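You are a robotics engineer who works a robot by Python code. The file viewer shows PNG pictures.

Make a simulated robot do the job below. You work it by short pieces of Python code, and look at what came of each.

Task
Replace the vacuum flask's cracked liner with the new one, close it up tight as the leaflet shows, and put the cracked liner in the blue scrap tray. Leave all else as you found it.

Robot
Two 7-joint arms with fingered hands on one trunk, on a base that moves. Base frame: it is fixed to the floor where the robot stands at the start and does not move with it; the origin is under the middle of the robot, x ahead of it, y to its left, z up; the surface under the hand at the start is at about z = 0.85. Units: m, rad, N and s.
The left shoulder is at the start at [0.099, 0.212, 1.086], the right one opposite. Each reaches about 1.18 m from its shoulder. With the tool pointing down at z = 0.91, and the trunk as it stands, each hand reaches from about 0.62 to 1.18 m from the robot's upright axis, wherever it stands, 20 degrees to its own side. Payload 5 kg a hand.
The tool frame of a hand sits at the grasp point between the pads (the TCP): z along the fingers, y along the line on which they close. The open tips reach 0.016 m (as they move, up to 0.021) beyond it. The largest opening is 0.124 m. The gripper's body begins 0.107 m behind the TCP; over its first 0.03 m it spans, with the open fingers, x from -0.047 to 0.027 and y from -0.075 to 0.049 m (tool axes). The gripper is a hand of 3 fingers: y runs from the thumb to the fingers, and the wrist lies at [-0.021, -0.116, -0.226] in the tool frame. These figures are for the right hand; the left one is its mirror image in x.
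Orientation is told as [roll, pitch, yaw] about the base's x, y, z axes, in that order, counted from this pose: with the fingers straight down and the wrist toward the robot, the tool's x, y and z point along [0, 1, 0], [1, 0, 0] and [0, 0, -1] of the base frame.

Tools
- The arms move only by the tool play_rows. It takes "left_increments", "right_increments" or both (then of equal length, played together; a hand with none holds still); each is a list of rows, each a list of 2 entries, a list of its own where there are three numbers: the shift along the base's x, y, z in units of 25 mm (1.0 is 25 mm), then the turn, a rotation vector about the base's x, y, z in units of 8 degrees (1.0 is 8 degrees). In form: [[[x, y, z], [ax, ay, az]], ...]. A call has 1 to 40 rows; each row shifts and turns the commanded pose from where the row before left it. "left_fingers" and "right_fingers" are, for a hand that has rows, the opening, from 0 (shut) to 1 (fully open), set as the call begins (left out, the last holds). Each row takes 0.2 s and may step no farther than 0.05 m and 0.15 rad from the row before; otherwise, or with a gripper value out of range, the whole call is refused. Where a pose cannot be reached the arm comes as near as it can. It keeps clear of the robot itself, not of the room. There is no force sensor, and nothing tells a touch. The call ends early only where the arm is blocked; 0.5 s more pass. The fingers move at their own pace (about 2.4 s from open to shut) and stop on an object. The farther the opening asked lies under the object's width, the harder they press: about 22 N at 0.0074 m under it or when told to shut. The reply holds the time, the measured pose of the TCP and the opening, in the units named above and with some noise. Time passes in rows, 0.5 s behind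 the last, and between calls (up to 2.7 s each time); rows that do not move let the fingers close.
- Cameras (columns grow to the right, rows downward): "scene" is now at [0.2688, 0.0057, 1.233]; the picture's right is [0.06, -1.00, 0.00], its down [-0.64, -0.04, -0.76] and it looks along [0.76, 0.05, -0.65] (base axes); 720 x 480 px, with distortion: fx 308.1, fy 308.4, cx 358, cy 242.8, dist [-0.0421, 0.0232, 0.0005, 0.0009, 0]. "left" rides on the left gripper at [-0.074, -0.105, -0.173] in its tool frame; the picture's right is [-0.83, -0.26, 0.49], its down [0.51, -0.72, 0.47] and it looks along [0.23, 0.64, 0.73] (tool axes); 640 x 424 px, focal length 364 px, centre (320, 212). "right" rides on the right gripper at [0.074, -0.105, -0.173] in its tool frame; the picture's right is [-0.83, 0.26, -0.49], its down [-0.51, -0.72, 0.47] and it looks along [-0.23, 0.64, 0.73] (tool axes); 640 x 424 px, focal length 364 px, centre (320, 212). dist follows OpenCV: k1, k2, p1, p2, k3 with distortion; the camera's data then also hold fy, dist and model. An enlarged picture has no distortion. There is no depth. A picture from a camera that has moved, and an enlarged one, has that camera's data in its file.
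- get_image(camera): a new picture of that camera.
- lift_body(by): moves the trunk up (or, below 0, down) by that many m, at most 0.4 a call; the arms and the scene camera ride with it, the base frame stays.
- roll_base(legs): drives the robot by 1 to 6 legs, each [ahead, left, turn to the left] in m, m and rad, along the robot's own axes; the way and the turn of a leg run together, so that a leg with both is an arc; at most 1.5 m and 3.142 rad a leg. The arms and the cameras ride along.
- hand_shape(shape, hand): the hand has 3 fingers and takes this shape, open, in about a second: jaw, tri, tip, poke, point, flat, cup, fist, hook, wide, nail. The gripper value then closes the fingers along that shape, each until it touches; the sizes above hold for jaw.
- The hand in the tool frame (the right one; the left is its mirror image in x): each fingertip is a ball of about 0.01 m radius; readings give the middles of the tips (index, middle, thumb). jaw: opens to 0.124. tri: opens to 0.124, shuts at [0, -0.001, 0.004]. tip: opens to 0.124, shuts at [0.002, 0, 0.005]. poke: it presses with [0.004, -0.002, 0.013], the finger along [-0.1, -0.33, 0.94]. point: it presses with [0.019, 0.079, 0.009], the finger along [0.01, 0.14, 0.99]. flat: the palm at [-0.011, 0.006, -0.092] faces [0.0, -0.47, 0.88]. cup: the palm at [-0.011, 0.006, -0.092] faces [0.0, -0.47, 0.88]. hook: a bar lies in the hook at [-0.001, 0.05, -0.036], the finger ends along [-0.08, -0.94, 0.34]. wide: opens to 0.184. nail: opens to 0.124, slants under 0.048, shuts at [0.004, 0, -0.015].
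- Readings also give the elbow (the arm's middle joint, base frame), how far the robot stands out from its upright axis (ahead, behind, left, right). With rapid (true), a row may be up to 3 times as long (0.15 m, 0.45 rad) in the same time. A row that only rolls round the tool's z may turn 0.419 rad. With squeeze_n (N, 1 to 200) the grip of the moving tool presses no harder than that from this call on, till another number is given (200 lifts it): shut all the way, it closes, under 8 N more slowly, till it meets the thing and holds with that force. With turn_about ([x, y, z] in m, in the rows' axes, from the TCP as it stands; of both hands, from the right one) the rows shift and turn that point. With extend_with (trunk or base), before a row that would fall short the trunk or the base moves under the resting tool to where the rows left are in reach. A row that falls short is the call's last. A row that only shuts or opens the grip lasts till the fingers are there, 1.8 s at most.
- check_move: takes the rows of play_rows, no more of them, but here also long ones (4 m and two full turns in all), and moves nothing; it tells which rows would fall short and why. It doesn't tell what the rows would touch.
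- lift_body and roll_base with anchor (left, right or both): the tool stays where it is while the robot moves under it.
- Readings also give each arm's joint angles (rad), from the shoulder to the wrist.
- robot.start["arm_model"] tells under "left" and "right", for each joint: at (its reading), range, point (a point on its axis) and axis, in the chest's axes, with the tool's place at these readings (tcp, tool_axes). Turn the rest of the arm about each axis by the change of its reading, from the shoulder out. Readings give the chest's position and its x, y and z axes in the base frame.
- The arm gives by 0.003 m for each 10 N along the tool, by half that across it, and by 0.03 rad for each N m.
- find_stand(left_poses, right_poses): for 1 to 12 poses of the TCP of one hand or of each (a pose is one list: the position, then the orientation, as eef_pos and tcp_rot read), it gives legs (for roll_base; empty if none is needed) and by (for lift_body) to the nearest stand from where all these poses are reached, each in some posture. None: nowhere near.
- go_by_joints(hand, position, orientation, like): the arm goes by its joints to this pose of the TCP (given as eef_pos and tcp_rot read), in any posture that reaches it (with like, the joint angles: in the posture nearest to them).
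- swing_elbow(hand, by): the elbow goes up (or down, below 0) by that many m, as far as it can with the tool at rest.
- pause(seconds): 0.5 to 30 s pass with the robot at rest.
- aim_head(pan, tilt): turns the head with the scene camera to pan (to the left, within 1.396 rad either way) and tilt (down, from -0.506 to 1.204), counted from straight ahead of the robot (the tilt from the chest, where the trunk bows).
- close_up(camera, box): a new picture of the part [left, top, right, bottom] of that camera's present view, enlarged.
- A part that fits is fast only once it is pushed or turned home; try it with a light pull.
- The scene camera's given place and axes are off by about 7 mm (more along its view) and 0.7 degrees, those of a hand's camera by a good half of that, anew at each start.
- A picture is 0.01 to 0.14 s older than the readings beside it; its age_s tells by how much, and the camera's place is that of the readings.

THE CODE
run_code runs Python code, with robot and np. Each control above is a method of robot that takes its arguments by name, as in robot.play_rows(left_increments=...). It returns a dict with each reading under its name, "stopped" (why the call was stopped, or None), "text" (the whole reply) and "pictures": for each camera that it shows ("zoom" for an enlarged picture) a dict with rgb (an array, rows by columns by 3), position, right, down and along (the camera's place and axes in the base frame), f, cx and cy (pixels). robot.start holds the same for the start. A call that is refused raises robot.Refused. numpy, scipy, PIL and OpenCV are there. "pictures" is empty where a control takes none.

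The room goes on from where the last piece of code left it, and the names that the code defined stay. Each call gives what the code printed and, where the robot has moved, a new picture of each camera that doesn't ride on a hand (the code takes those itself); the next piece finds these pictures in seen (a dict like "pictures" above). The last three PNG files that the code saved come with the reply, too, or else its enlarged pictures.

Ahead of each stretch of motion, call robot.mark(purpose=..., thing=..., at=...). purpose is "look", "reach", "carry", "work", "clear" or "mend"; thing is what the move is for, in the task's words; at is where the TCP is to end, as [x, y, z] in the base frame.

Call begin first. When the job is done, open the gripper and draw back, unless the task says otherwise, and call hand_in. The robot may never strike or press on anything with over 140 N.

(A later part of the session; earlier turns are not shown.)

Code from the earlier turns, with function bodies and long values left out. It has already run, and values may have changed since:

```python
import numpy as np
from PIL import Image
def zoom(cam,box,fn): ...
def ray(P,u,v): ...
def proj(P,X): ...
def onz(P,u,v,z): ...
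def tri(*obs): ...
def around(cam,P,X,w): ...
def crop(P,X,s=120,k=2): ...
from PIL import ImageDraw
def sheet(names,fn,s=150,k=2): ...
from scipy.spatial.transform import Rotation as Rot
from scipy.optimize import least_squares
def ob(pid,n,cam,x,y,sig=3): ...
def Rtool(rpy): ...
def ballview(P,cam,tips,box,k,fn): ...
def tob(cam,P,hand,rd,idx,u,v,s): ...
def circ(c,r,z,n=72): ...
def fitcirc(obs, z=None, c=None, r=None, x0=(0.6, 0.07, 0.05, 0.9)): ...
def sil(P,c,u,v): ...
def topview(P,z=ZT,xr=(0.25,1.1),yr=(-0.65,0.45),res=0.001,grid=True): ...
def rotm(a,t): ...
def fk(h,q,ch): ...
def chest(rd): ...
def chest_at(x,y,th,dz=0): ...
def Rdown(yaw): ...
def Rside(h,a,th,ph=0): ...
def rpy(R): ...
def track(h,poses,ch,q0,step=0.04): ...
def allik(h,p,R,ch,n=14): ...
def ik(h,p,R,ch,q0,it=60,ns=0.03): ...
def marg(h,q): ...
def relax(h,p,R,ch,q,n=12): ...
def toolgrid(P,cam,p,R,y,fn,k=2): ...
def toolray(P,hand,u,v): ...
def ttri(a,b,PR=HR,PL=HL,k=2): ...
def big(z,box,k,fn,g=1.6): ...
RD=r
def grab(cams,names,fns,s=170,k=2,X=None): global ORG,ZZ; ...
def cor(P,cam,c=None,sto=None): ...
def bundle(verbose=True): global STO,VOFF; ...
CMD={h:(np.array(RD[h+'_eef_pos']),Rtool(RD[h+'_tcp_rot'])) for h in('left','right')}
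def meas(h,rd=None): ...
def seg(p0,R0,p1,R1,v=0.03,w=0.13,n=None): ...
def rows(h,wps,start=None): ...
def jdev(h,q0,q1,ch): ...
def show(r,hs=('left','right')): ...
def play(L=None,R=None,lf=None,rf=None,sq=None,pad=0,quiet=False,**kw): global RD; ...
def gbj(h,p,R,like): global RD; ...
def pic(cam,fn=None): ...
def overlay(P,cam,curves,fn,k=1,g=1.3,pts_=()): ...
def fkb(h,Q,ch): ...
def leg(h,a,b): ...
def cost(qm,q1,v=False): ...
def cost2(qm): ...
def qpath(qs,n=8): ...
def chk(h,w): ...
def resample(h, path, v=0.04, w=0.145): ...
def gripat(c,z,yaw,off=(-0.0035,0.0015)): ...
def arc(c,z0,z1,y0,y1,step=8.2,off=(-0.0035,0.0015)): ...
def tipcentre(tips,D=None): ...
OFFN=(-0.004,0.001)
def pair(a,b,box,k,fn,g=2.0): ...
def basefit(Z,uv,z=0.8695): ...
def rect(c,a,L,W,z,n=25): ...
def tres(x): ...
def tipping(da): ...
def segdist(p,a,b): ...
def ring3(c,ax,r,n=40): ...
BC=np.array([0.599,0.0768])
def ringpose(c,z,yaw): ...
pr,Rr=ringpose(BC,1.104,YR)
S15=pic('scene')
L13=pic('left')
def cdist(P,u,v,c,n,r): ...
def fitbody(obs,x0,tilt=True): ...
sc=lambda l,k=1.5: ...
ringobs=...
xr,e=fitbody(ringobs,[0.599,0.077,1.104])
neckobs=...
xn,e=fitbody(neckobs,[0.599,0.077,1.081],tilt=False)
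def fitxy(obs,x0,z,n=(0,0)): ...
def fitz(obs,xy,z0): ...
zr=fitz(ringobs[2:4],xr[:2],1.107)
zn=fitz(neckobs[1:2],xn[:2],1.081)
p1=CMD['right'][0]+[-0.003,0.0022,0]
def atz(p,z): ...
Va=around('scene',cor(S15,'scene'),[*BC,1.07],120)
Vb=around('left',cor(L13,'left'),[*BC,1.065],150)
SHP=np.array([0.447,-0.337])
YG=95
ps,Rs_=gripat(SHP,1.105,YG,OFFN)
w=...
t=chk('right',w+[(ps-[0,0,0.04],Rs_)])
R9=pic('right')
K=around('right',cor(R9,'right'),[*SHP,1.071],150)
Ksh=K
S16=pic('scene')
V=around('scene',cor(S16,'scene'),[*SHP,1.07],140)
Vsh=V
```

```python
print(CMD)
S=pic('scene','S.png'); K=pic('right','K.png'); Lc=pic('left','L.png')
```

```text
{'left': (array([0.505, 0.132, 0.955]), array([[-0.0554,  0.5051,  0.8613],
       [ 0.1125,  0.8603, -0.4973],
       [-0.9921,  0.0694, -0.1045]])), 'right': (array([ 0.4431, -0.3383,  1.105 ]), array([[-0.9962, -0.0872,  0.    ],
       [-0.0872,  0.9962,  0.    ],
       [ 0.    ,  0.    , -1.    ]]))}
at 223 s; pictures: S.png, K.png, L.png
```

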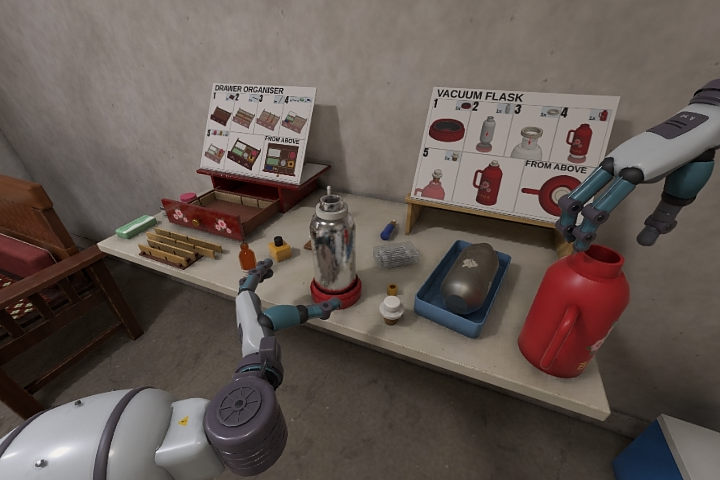

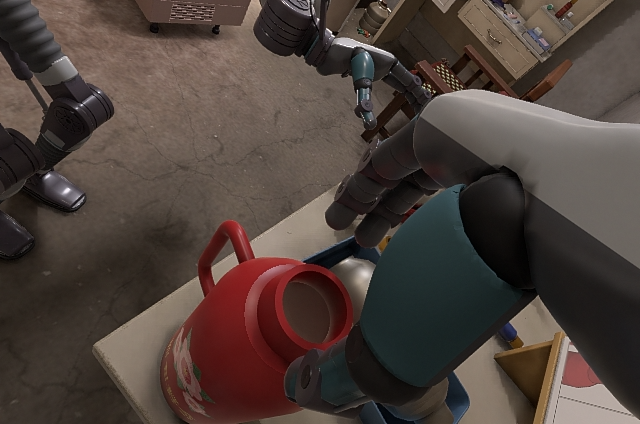

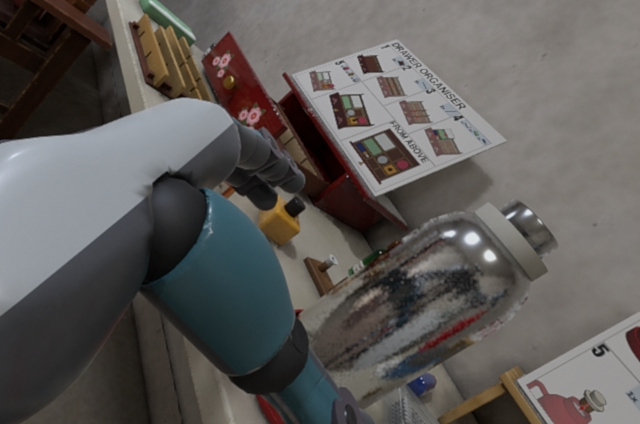

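```python
z=zoom('scene',[410,85,630,232],'leaf.png')
uv=np.array([(263,250),(290,165),(340,115),(415,94),(520,130),(595,220),(621,330),(600,425),(545,478),(470,498),(370,465),(290,360)])/1.3
print(Ksh['rgb'].shape)
for zz in (1.069,1.0712,1.073):
    print(zz,fitcirc([(cor(Ksh,'right'),uv)],z=zz,x0=(0.45,-0.34,0.023,zz)))
print(fitcirc([(cor(Ksh,'right'),uv)],r=0.0229,x0=(0.45,-0.34,0.023,1.07)))
C=(0.450,-0.340)
overlay(Ksh,'right',[circ(C,0.0229,1.0712),circ(C,0.028,1.0712)],'o1.png',1.5)
overlay(Vsh,'scene',[circ(C,0.0229,1.0712),circ(C,0.028,1.0712),circ(C,0.057,0.848)],'o2.png',1.5)
```

```text
(424, 640, 3)
1.069 (array([ 0.4516, -0.3346]), np.float64(0.023609821688722568), 1.069, np.float64(0.000547814983916723))
1.0712 (array([ 0.4508, -0.3358]), np.float64(0.02335168959460562), 1.0712, np.float64(0.0005418261425205913))
1.073 (array([ 0.4502, -0.3369]), np.float64(0.023140490614224497), 1.073, np.float64(0.0005369260027050168))
(array([ 0.4494, -0.338 ]), 0.0229, np.float64(1.0750664230440201), np.float64(0.0005331317521532417))
at 223 s; pictures: leaf.png, o1.png, o2.png
```

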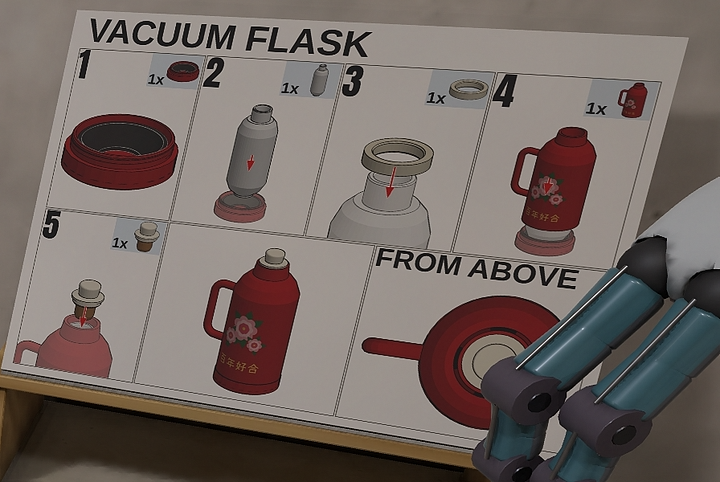

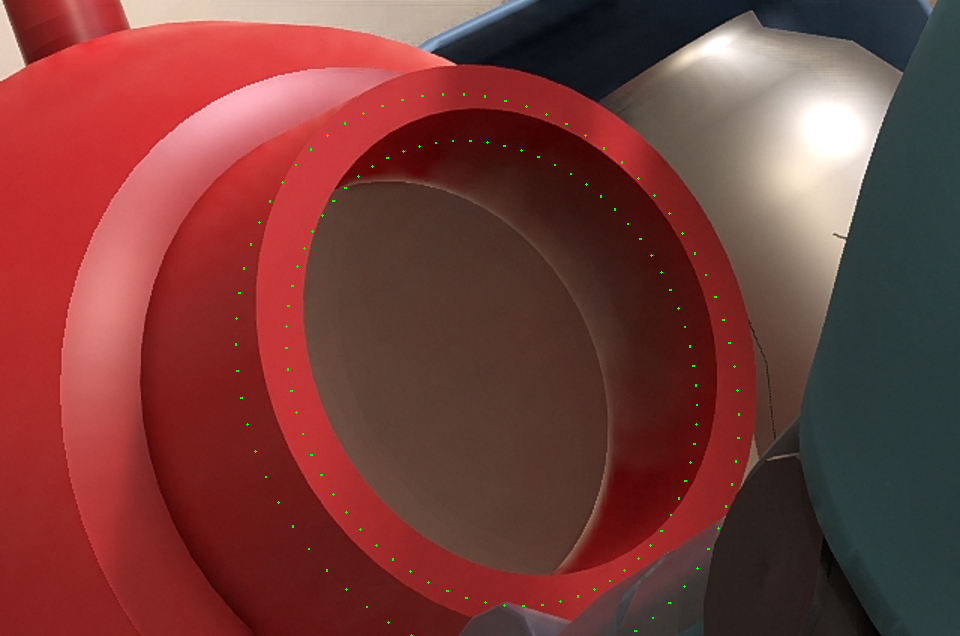

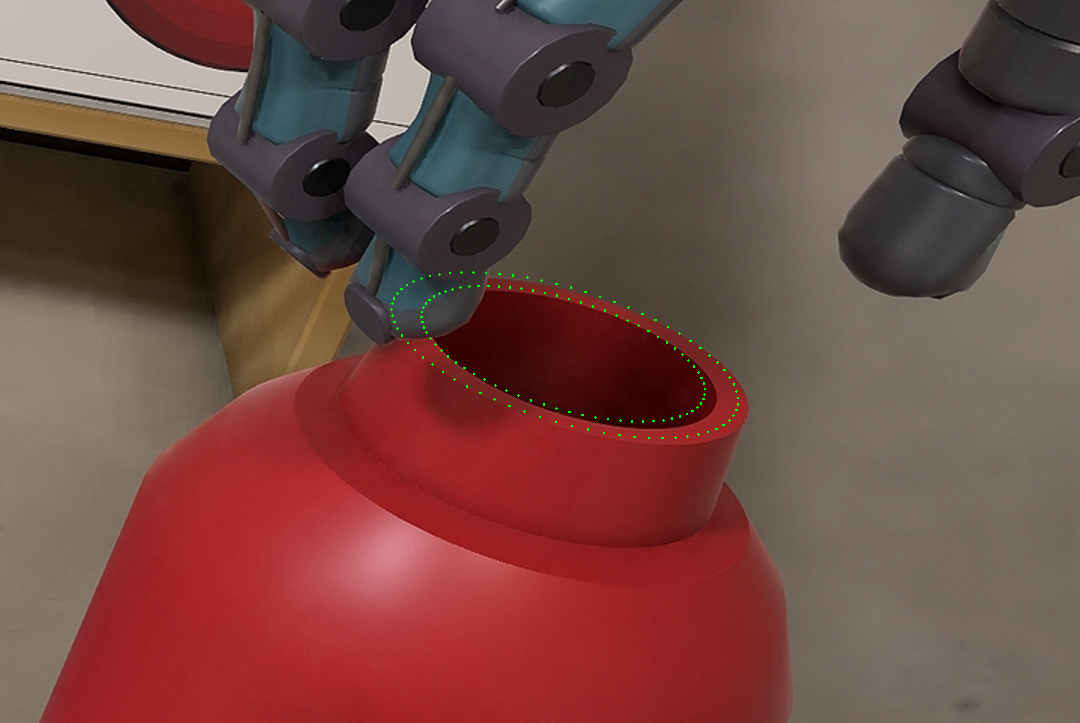

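```python
SHP=np.array([0.4492,-0.3378])
robot.mark(purpose='reach',thing='shell of the vacuum flask',at=[*gripat(SHP,1.066,95,OFFN)[0]])
play(R=[(*gripat(SHP,1.085,95,OFFN),dict(n=2)),(*gripat(SHP,1.066,95,OFFN),dict(n=3))],sq=200)
play(R=[(*gripat(SHP,1.066,95,OFFN),dict(n=1))],rf=0.0,sq=200,pad=3)
K=pic('right','K.png'); S=pic('scene')
V=around('scene',cor(S,'scene'),[*SHP,1.05],150); big(V,(0,0,720,480),1.3,'V.png',1.3)
```

```text
right pos [ 0.446  -0.3412  1.066 ] d(mm) [ 0.7 -2.1  0. ] drot(deg) [0.2 0.2 0.4] open 0.0823 q [2.075, 1.208, -1.288, 1.756, 2.18, -1.508, -1.061] tips [[0.009, 0.0505, 0.0048], [-0.0151, 0.0502, 0.0045], [0.0001, -0.0515, 0.0045]]
t 224.8 stopped None
right pos [ 0.446  -0.3409  1.0663] d(mm) [ 0.7 -1.8  0.3] drot(deg) [0.3 0.3 0.5] open 0.0476 q [2.075, 1.208, -1.288, 1.756, 2.182, -1.508, -1.063] tips [[0.009, 0.0327, 0.0045], [-0.0149, 0.033, 0.0055], [-0.0003, -0.0373, 0.0036]]
t 227.2 stopped None
at 227 s; pictures: scene, K.png, V.png
```

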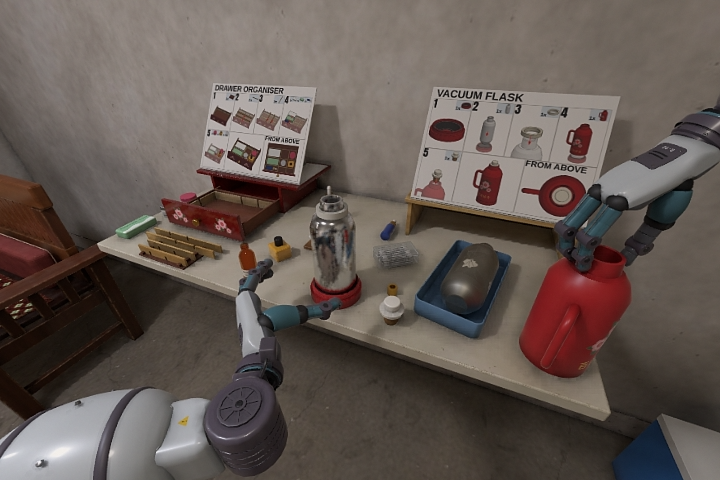

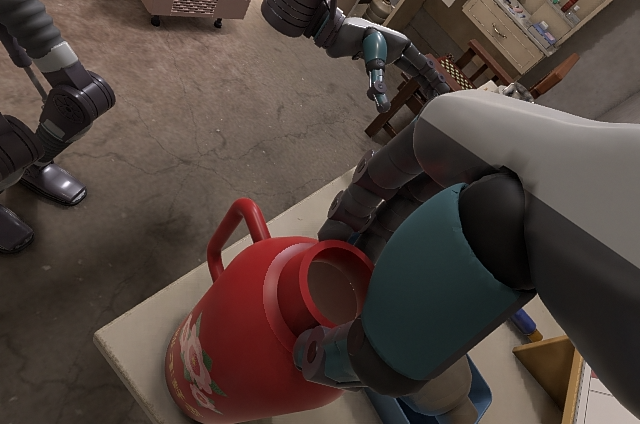

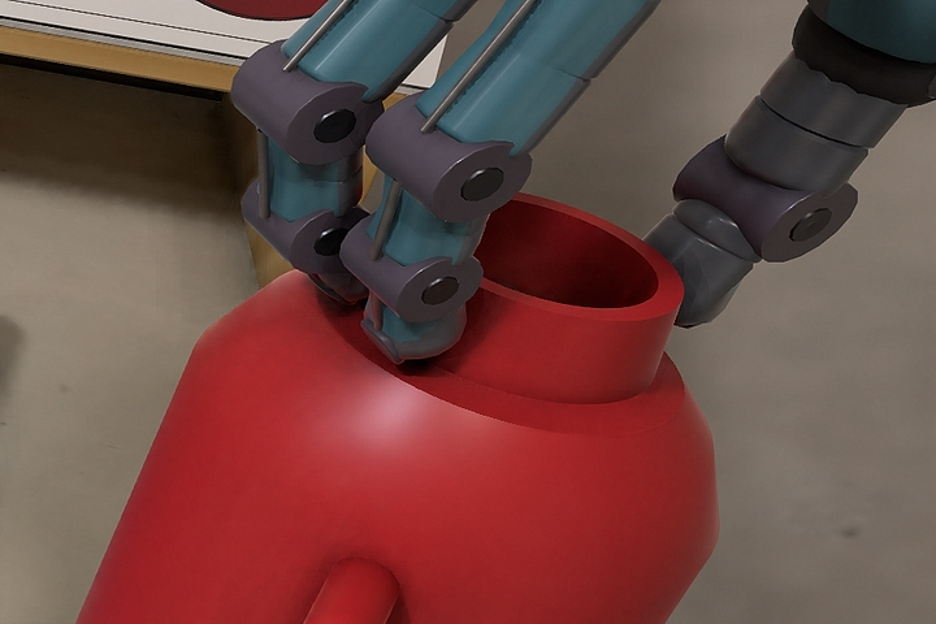

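```python
Kg=around('right',cor(K,'right'),[*SHP,1.0],330)
LM=np.array([0.597,0.0775])
w=[(*gripat(SHP,1.085,95,OFFN),dict(n=2)),(*gripat((0.452,-0.32),1.14,96,OFFN),dict(n=2)),(*gripat((0.462,-0.275),1.20,98,OFFN),dict(n=2)),(*gripat((0.50,-0.15),1.29,103,OFFN),dict(n=4)),(*gripat((0.555,-0.02),1.33,108,OFFN),dict(n=4)),(*gripat((0.585,0.05),1.33,110,OFFN),dict(n=3)),(*gripat(LM,1.322,110,OFFN),dict(n=2))]
print(chk('right',w))
w2=w+arc(LM,1.322,1.11,110,165,step=4,off=OFFN)
print(len(rows('right',w2)),chk('right',w2))
```

```text
every row is in reach
33 every row is in reach
at 227 s; pictures: scene, 415_zoom.png
```

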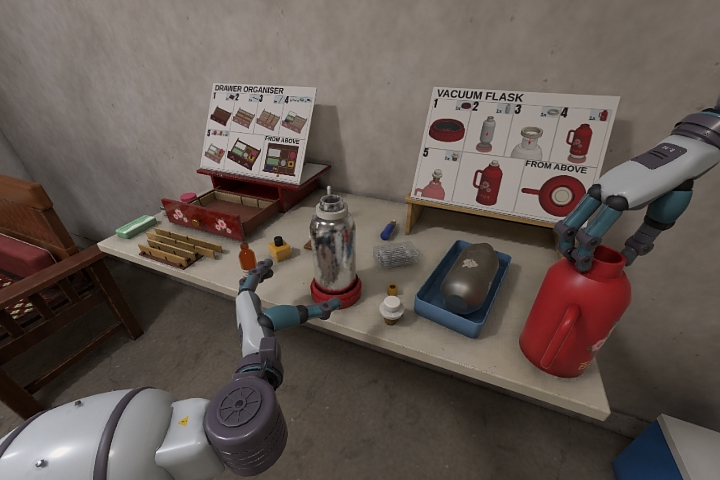

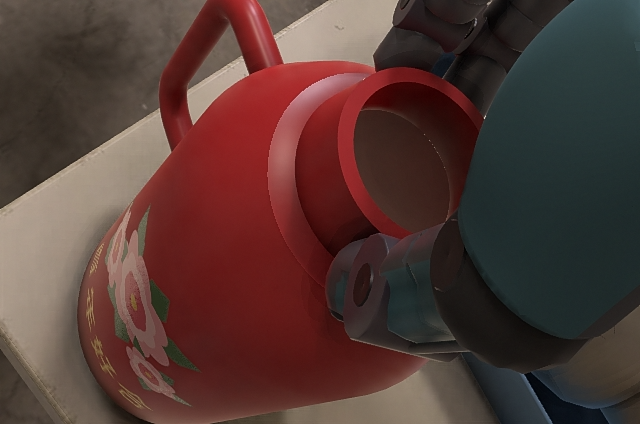

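```python
Kg0=K; RDg=RD
robot.mark(purpose='carry',thing='shell of the vacuum flask, over the new liner',at=[*gripat(BC,1.097,165,OFFN)[0]])
play(R=w,sq=200)
K=pic('right','K.png'); Lc=pic('left','L.png'); S=pic('scene')
V=around('scene',cor(S,'scene'),[*LM,1.13],240); big(V,(0,0,720,480),1.3,'V.png',1.3)
```

```text
right pos [0.5959 0.0759 1.321 ] d(mm) [ 2.3  0.7 -1. ] drot(deg) [-0.1  0.1  0.2] open 0.0474 q [2.428, 0.183, -1.271, 0.878, 2.194, -1.73, -0.984] tips [[0.009, 0.0327, 0.0045], [-0.0149, 0.033, 0.0055], [-0.0003, -0.0373, 0.0036]]
t 232.0 stopped None
at 232 s; pictures: scene, K.png, L.png, V.png
```

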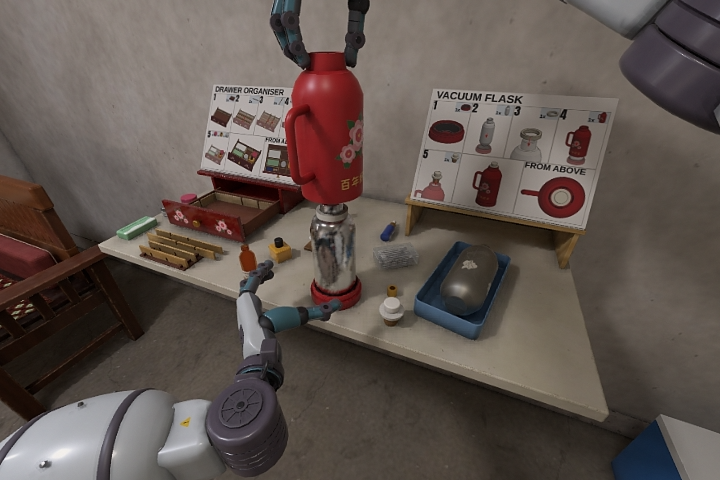

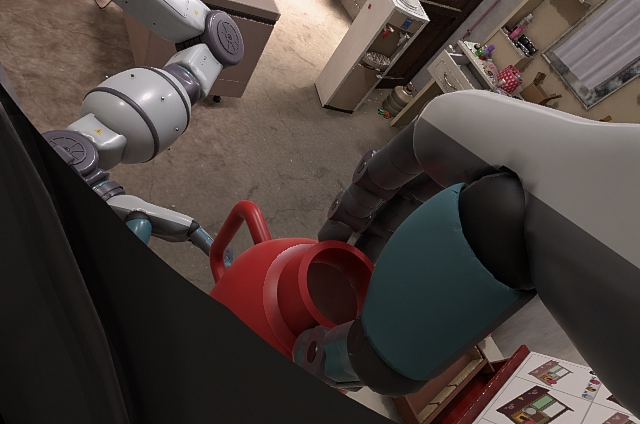

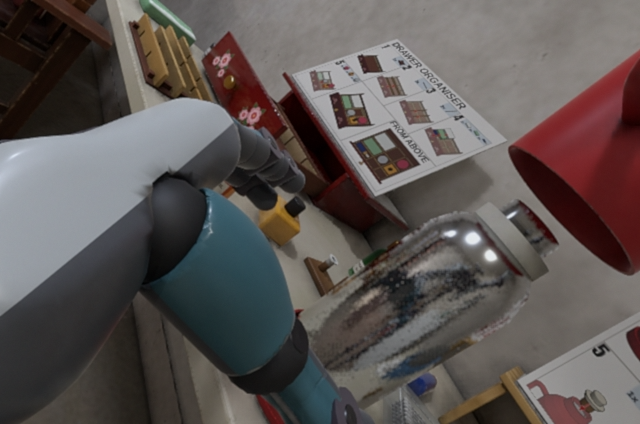

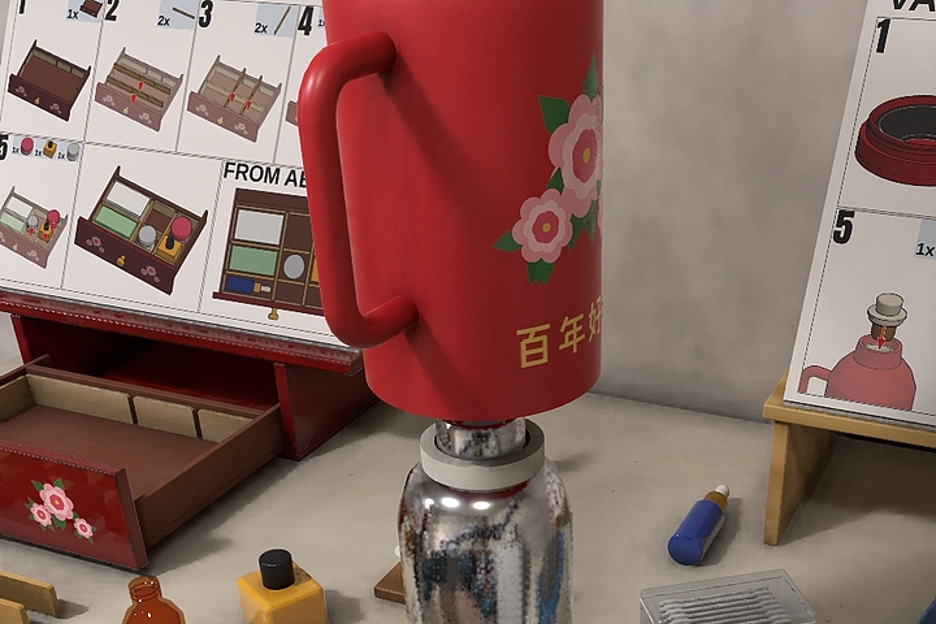

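```python
Lz=zoom('left',[430,130,640,300],'Lz0.png'); print(Lz['rgb'].shape)
overlay(Lz,'left',[circ(LM,0.057,1.102),circ(LM,0.0175,1.081)],'Lz.png',1.6,2.0)
Vz=around('scene',cor(S,'scene'),[*LM,1.095],120)
overlay(Vz,'scene',[circ(LM,0.057,1.102),circ(LM,0.0175,1.081)],'Vz.png',1.4,1.5)
import os; os.remove('Lz0.png')
```

```text
(424, 640, 3)
at 232 s; pictures: Lz.png, Vz.png
```

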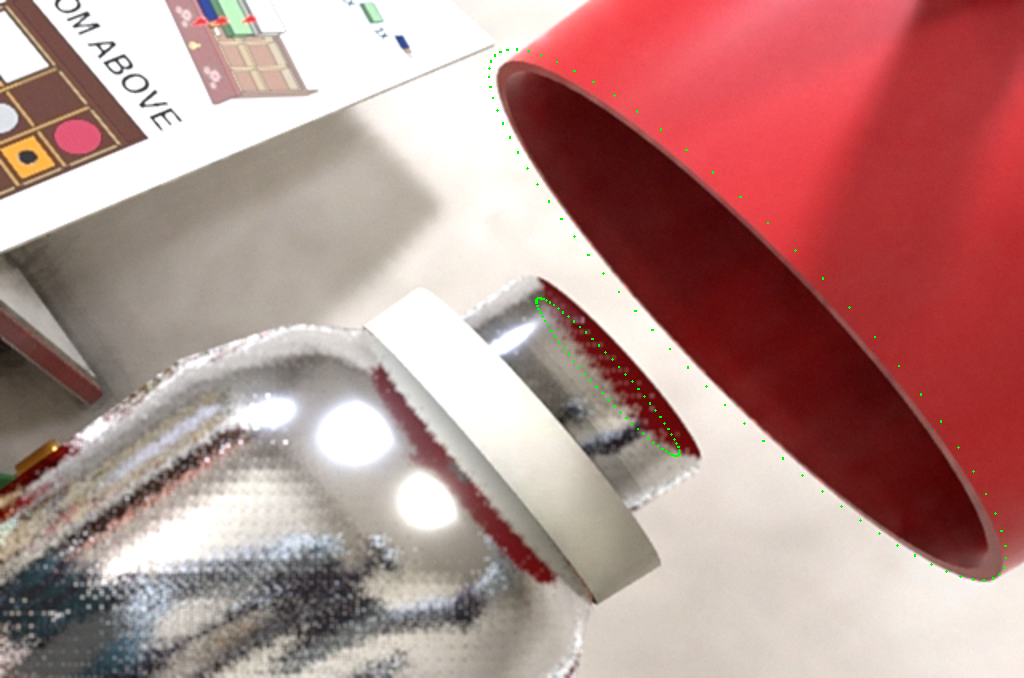

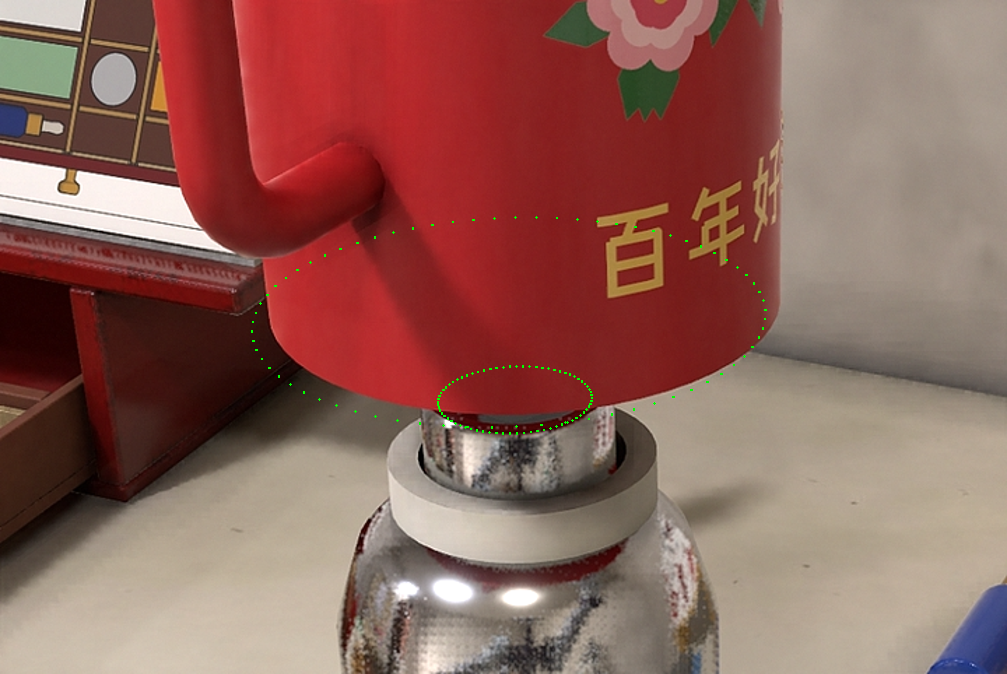

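```python
def redness(P):
    a=P['rgb'].astype(float); return (a[...,0]-0.5*(a[...,1]+a[...,2]))/(a.sum(-1)+30)
from scipy.ndimage import map_coordinates, gaussian_filter
def edges(P,cam,c,r,z,angs,half=14,img=None,sign=-1):
    Q=cor(P,cam); im=gaussian_filter(redness(P) if img is None else img,0.8); out=[]
    cu=proj(Q,np.array([[c[0],c[1],z]]))[0]
    for a in np.radians(angs):
        X=lambda a:np.array([[c[0]+r*np.cos(a),c[1]+r*np.sin(a),z]])
        u=proj(Q,X(a))[0]; t=proj(Q,X(a+0.01))[0]-u; t/=np.linalg.norm(t); n=np.array([t[1],-t[0]]); 
        if n@(u-cu)<0: n=-n
        s=np.arange(-half,half,0.25); pts=u+s[:,None]*n; v=map_coordinates(im,[pts[:,1],pts[:,0]],order=1,mode='nearest'); g=np.gradient(v)*sign
        k=np.argmax(g); out.append(pts[k])
    return np.array(out)
pl=cor(Lz,'left')['position']; print(pl, cor(Vz,'scene')['position'])
az=np.degrees(np.arctan2(LM[1]-pl[1],LM[0]-pl[0])); print(az)
eL=edges(Lz,'left',LM,0.057,1.102,az+np.arange(-95,96,10))
eS=edges(Vz,'scene',LM+[0,-0.003],0.057,1.103,180+10+np.array([-50,-40,-30,-20,20,30,40,50,60,70]))
obs=[(cor(Lz,'left'),0,0.057,eL),(cor(Vz,'scene'),0,0.057,eS)]
print('both',fitbody(obs,[0.598,0.075,1.103],tilt=False))
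print('left',fitbody(obs[:1],[0.598,0.075,1.103],tilt=False))
def dots(P,e,fn,k=1.5,g=1.6):
    im=Image.fromarray(np.clip(P['rgb']*float(g),0,255).astype(np.uint8)); im=im.resize((int(im.size[0]*k),int(im.size[1]*k)),Image.BICUBIC); d=ImageDraw.Draw(im)
    for u,v in (np.array(e)+0.5)*k: d.ellipse([u-1.5,v-1.5,u+1.5,v+1.5],fill=(0,255,0))
    im.save(fn)
dots(Lz,eL,'Lz.png'); dots(Vz,eS,'Vz.png')
# silhouettes (mid-lines) 
def midline(P,cam,uv1,uv2):
    Q=cor(P,cam); ds=[]
    for u,v in (uv1,uv2):
        d=onz(Q,u,v,0.0)-Q['position']; d=d if (d@Q['along'])>0 else -d; d=d[:2]/np.linalg.norm(d[:2]); ds.append(d)
    m=ds[0]+ds[1]; m/=np.linalg.norm(m); return Q['position'][:2],m,np.arccos(ds[0]@ds[1])/2
def inter(a,b):
    t=np.linalg.solve(np.stack([a[1],-b[1]],1),b[0]-a[0]); return a[0]+t[0]*a[1], t[0]*np.sin(a[2]), t[1]*np.sin(b[2])
f=lambda p,k:(np.array(p)/k-0.5)
print('ring',inter(midline(Lz,'left',f((392,307),1.6),f((628,585),1.6)),midline(Vz,'scene',f((389,490),1.4),f((658,480),1.4))))
print('neck',inter(midline(Lz,'left',f((490,297),1.6),f((665,494),1.6)),midline(Vz,'scene',f((423,440),1.4),f((616,435),1.4))))
print('shell',inter(midline(Lz,'left',f((540,32),1.6),f((1015,566),1.6)),midline(Vz,'scene',f((266,285),1.4),f((780,285),1.4))))
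```

```text
[0.3019 0.1168 1.0384] [0.0663 0.0068 1.3367]
-7.584411664177771
both (array([ 0.5985,  0.0757,  1.1039, -0.0001,  0.0001]), np.float64(0.000561653913969439))
left (array([ 0.5922,  0.0771,  1.1029, -0.    ,  0.0001]), np.float64(0.00034475545808603913))
ring (array([0.6015, 0.0771]), np.float64(0.03131180136302369), np.float64(0.0314101998301919))
neck (array([0.6011, 0.0774]), np.float64(0.022297487628343236), np.float64(0.022269945294894174))
shell (array([0.6085, 0.0752]), np.float64(0.05849901058261241), np.float64(0.05770500415712197))
at 232 s; pictures: Lz.png, Vz.png
```

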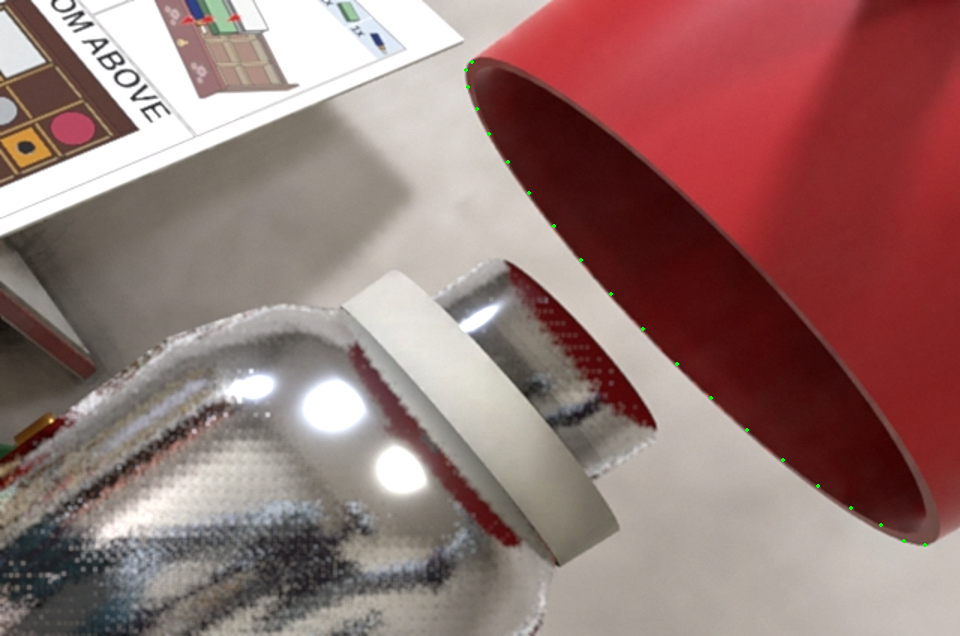

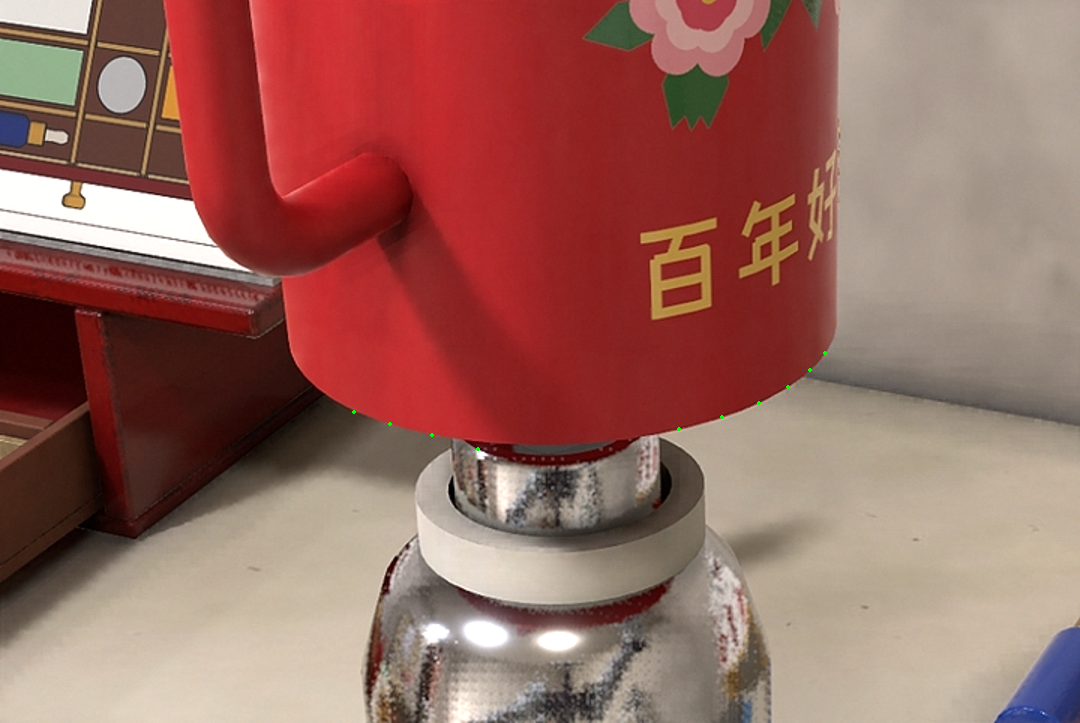

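```python
pL,RL=meas('left'); tips=pL+np.array(RD['left_fingertips'])@RL.T
print(tips, np.linalg.norm(tips[:,:2]-LM,axis=1))
AX=np.array([0.5968,0.0773])
w=arc(AX,1.322,1.125,110,170,step=3.8,off=OFFN)
print(len(w),chk('right',w))
for ye in (-100,-105,-110):
    w2=w+[(*gripat(AX,1.095,170,OFFN),dict(n=1))]+[(*gripat(AX,1.092,y,OFFN),dict(n=1)) for y in np.linspace(170,ye,14)[1:]]
    print(ye,chk('right',w2))
```

```text
[[0.5459 0.1998 0.9701]
 [0.5442 0.2037 0.9459]
 [0.4614 0.061  0.9502]] [0.1325 0.1368 0.1366]
16 every row is in reach
-100 every row is in reach
-105 every row is in reach
-110 every row is in reach
at 232 s; pictures: scene
```

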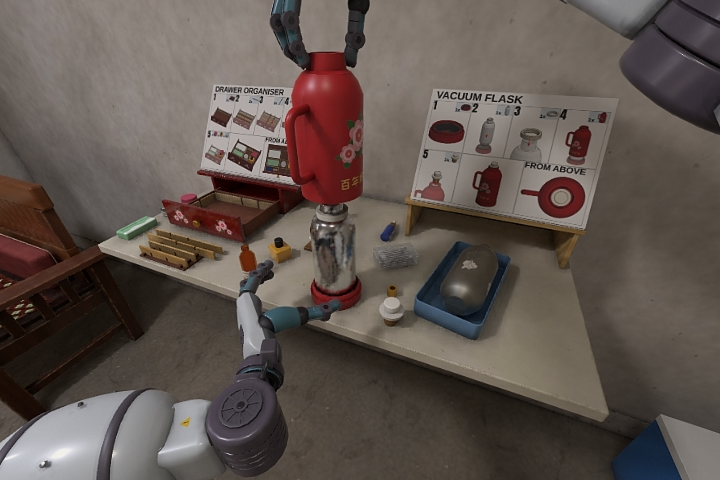

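```python
play(R=w,sq=200)
K=pic('right','K.png'); S=pic('scene')
p,R=meas('right'); nc=p+R@[OFFN[0],OFFN[1],0]; bc=nc+R@[0,0,0.219]; print('neck',nc,'bottom',bc)
B1=around('scene',cor(S,'scene'),[0.6,0.07,0.88],120)
overlay(B1,'scene',[circ(BC,0.0583,0.8695),circ(bc,0.057,bc[2])],'B.png',1.5,1.8)
Kz=around('right',cor(K,'right'),[*AX,1.11],160); big(Kz,(0,0,640,424),1.4,'Kz.png',1.6)
```

```text
right pos [0.597  0.0721 1.1246] d(mm) [-0.1 -1.1 -0.4] drot(deg) [-0.1  0.3  0.3] open 0.0473 q [2.412, -0.002, -1.871, 0.719, 2.517, -2.014, -2.159] tips [[0.009, 0.0327, 0.0045], [-0.0153, 0.0317, 0.0055], [-0.0003, -0.0373, 0.0036]]
t 235.7 stopped None
neck [0.5967 0.0762 1.1246] bottom [0.5957 0.0757 0.9056]
at 236 s; pictures: scene, K.png, B.png, Kz.png
```

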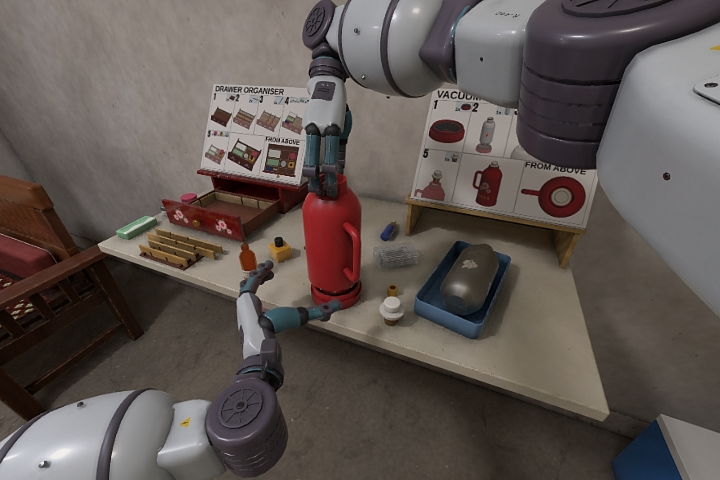

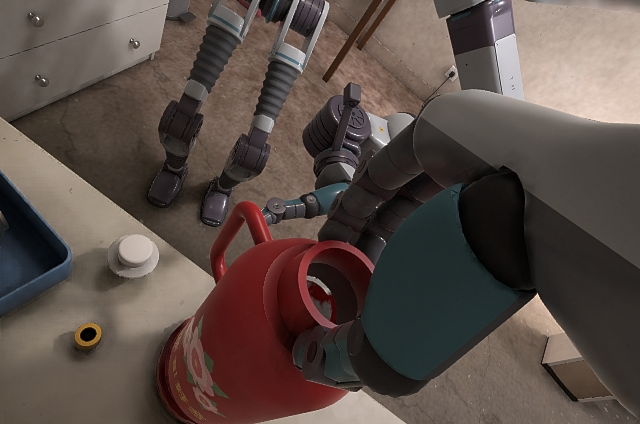

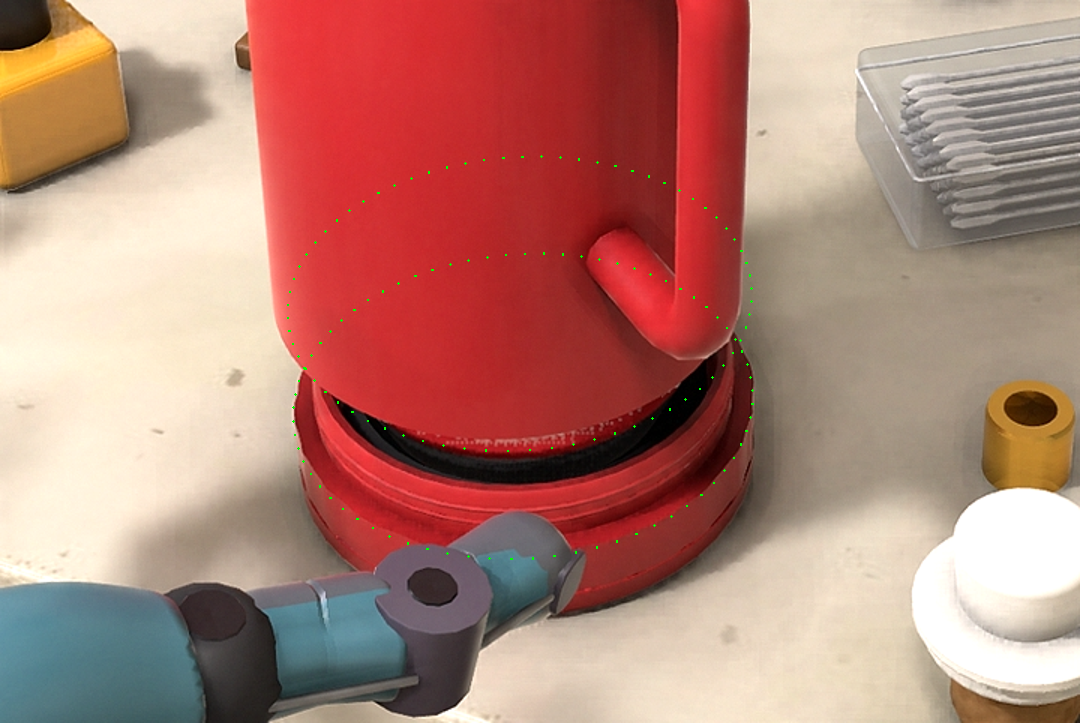

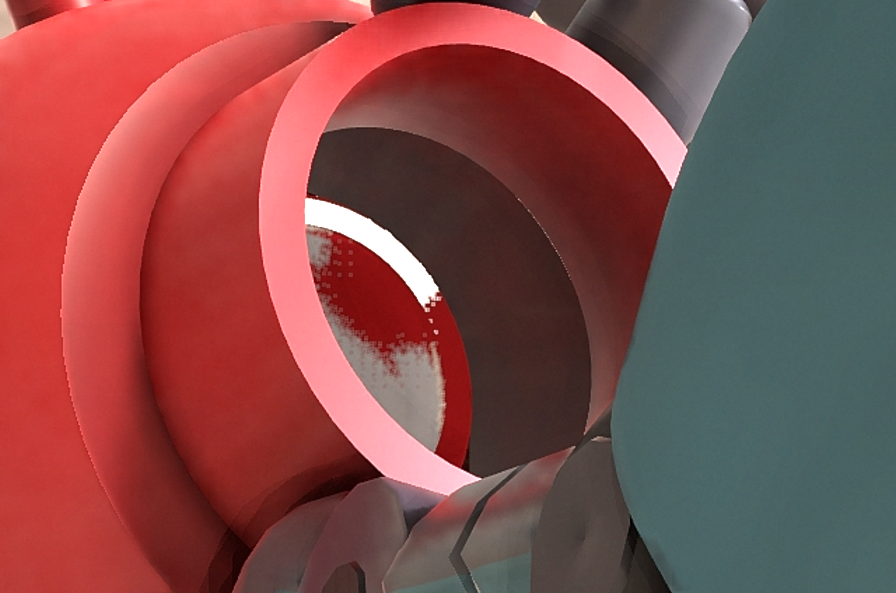

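```python
Kb=zoom('right',[140,290,290,424],'Kb0.png'); os.remove('Kb0.png')
print(cor(Kb,'right')['position'])
overlay(Kb,'right',[circ(BC,0.0583,0.8695),circ(BC,0.0583,0.849),circ(bc,0.057,bc[2])],'Kb.png',1.5,2.5)
B2=around('scene',cor(S,'scene'),[0.598,0.077,0.88],72); big(B2,(0,0,720,480),1.5,'B2.png',2.0)
# in-hand shift
d=np.abs(K['rgb'].astype(float)-Kg0['rgb']).sum(-1)
Kg2=zoom('right',[150,190,400,424],'tmp.png'); os.remove('tmp.png')
a=np.stack([redness(Kg0)*600,redness(K)*600,redness(K)*600],-1)[190:424,150:400]
Image.fromarray(np.clip(a,0,255).astype(np.uint8)).resize((1000,936),Image.BICUBIC).save('d.png')
```

```text
[ 0.689  -0.0208  1.2896]
at 236 s; pictures: Kb.png, B2.png, d.png
```

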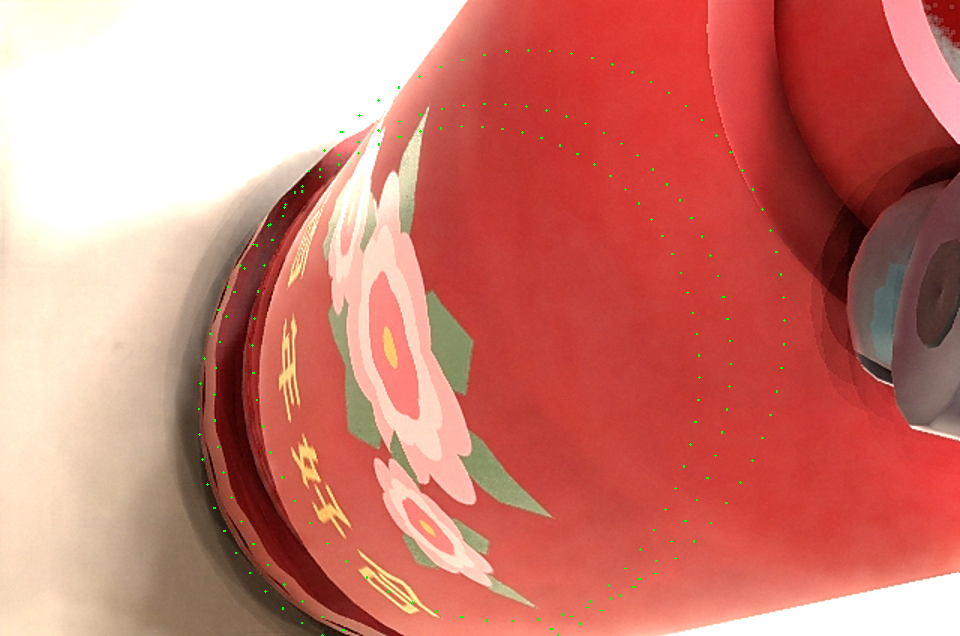

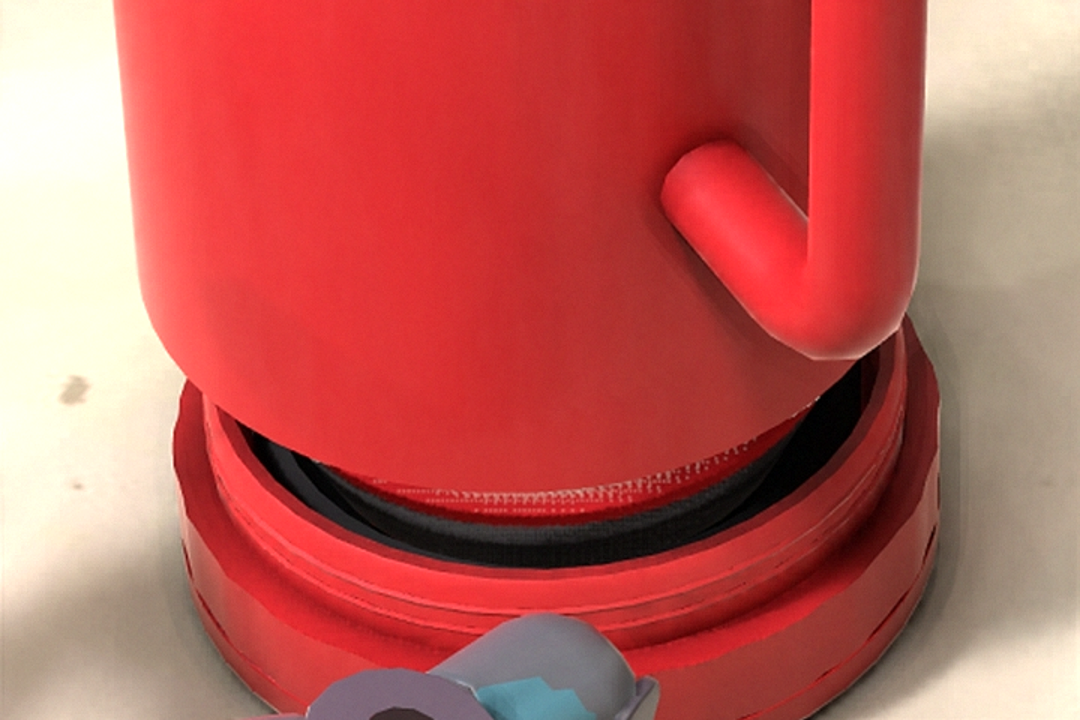

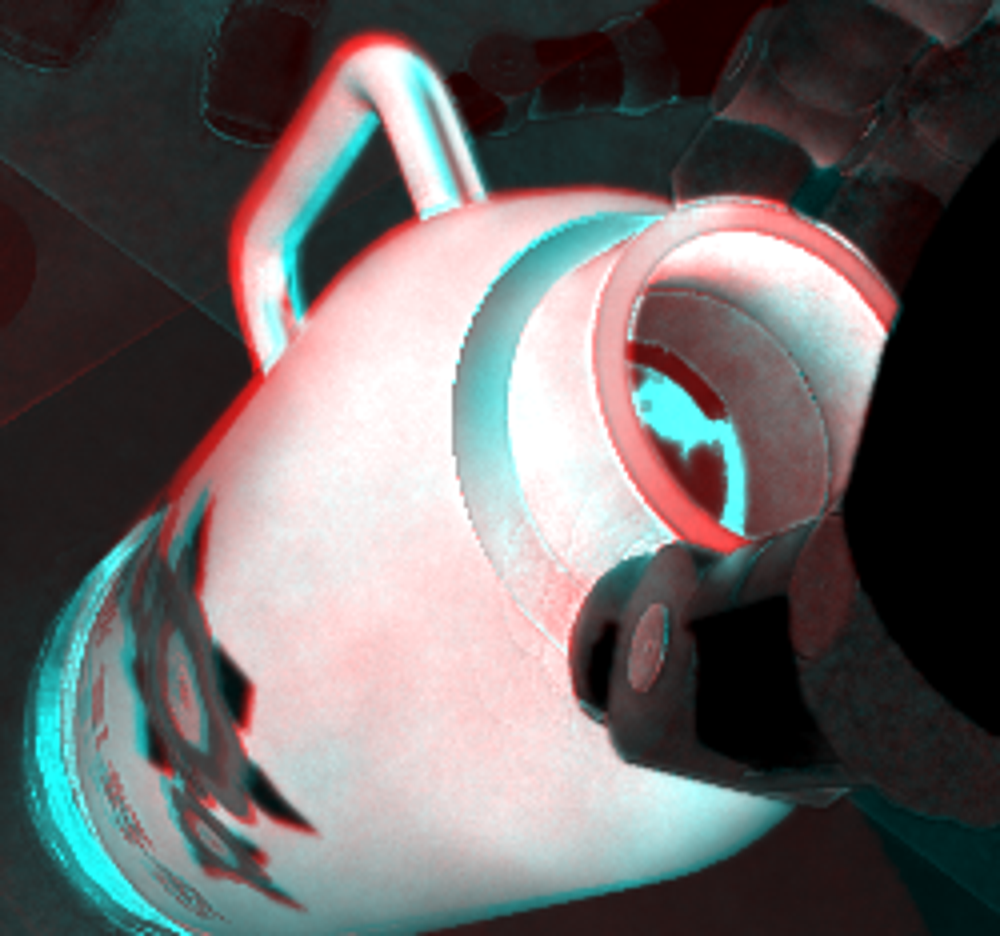

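```python
f=lambda p,k:(np.array(p,float)/k-0.5)
shS=f([(160,345),(185,378),(240,422),(320,461),(420,486),(520,493),(620,484),(700,463),(780,425),(830,388),(860,360)],1.5)
shK=f([(261,380),(264,330),(275,280),(263,440),(275,490),(300,540),(335,585),(375,617)],1.5)
o=[(cor(B2,'scene'),0,0.057,shS),(cor(Kb,'right'),0,0.057,shK)]
print('shell both',fitbody(o,[0.598,0.078,0.905],tilt=False))
print('shell scene z fixed',fitxy(o[:1],[0.598,0.078],0.9056),fitxy(o[:1],[0.598,0.078],0.907))
print('shell right z fixed',fitxy(o[1:],[0.598,0.078],0.9056))
spS=f([(240,470),(300,520),(400,563),(500,578),(600,576),(700,552),(800,500),(870,430),(895,370)],1.5)
print('spigot',fitcirc([(cor(B2,'scene'),spS)],z=0.8845))
bS=f([(174,440),(190,500),(250,575),(330,625),(700,637),(800,595),(880,533),(925,470),(939,410)],1.5)
print('band',basefit(B2,bS))
bK=f([(202,400),(207,350),(225,285),(260,222),(300,178),(206,460),(228,525),(270,580),(330,622)],1.5)
print('base foot right',fitxy([(cor(Kb,'right'),0,0.058,bK)],[0.598,0.078],0.851))
# liner mouth in right cam
lm=f([(308,197),(350,207),(400,242),(440,292),(465,360),(471,410),(467,460)],1.4)
print('mouth',[ (zz,fitxy([(cor(Kz,'right'),0,0.0222,lm)],[0.597,0.077],zz)) for zz in (1.079,1.081,1.083)])
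nk=f([(304,230),(315,160),(350,90),(400,53),(460,43),(540,65),(620,125),(670,185),(315,300),(360,390),(420,450),(470,475)],1.4)
print('neck',fitbody([(cor(Kz,'right'),0,0.0229,nk)],[0.597,0.077,1.13],tilt=False),fitxy([(cor(Kz,'right'),0,0.0229,nk)],[0.597,0.077],1.1298))
bo=f([(325,131),(365,127),(440,147),(510,195),(565,270),(590,360),(587,425)],1.4)
print('bore bottom',[ (zz,fitxy([(cor(Kz,'right'),0,0.0229,bo)],[0.597,0.077],zz)) for zz in (1.102,1.106,1.110)])
```

```text
shell both (array([ 0.6016,  0.0794,  0.9033,  0.    , -0.    ]), np.float64(0.0002935599365235536))
shell scene z fixed (array([0.5992, 0.0791]), 0.00026) (array([0.5977, 0.0789]), 0.00025)
shell right z fixed (array([0.6019, 0.079 ]), 0.0003)
spigot (array([0.6   , 0.0769]), np.float64(0.05234183632737984), 0.8845, np.float64(0.00020933109219570256))
band (array([0.6046, 0.077 ]), 0.0583, 0.8695, np.float64(0.0005010931663987223))
base foot right (array([0.5965, 0.0755]), 0.0004)
mouth [(1.079, (array([0.5955, 0.0768]), 0.00019)), (1.081, (array([0.5965, 0.0757]), 0.00018)), (1.083, (array([0.5976, 0.0746]), 0.00018))]
neck (array([ 0.6011,  0.0724,  1.1311,  0.    , -0.    ]), np.float64(0.00020871096438569101)) (array([0.6003, 0.0729]), 0.00026)
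bore bottom [(1.102, (array([0.5966, 0.0778]), 0.00048)), (1.106, (array([0.5992, 0.0753]), 0.00032)), (1.11, (array([0.6017, 0.0729]), 0.00019))]
at 236 s; pictures: none, as the robot has not moved
```

```python
p0,R0=CMD['right']
Rt=Rot.from_rotvec(np.radians([-0.8,0.25,0])).as_matrix()
p1=p0+[-0.002,0.001,-0.016]
play(R=[(p1,Rt@R0,dict(n=3))],sq=200)
K=pic('right'); S=pic('scene')
B3=around('scene',cor(S,'scene'),[0.598,0.077,0.88],72); big(B3,(0,0,720,480),1.5,'B2.png',2.0)
Kb=robot.close_up(camera='right',box=[140,290,290,424])['pictures']['zoom']; big(Kb,(0,0,640,424),1.5,'Kb.png',2.5)
Kz=around('right',cor(K,'right'),[*AX,1.095],160); big(Kz,(0,0,640,424),1.4,'Kz.png',1.6)
```

```text
right pos [0.5943 0.0727 1.1096] d(mm) [-0.8 -1.5  0.6] drot(deg) [ 0.4 -0.1  0.2] open 0.0473 q [2.409, 0.01, -1.876, 0.757, 2.513, -1.988, -2.149] tips [[0.009, 0.0327, 0.0045], [-0.0153, 0.0317, 0.0055], [-0.0003, -0.0373, 0.0036]]
t 237.3 stopped None
at 237 s; pictures: scene, B2.png, Kb.png, Kz.png
```

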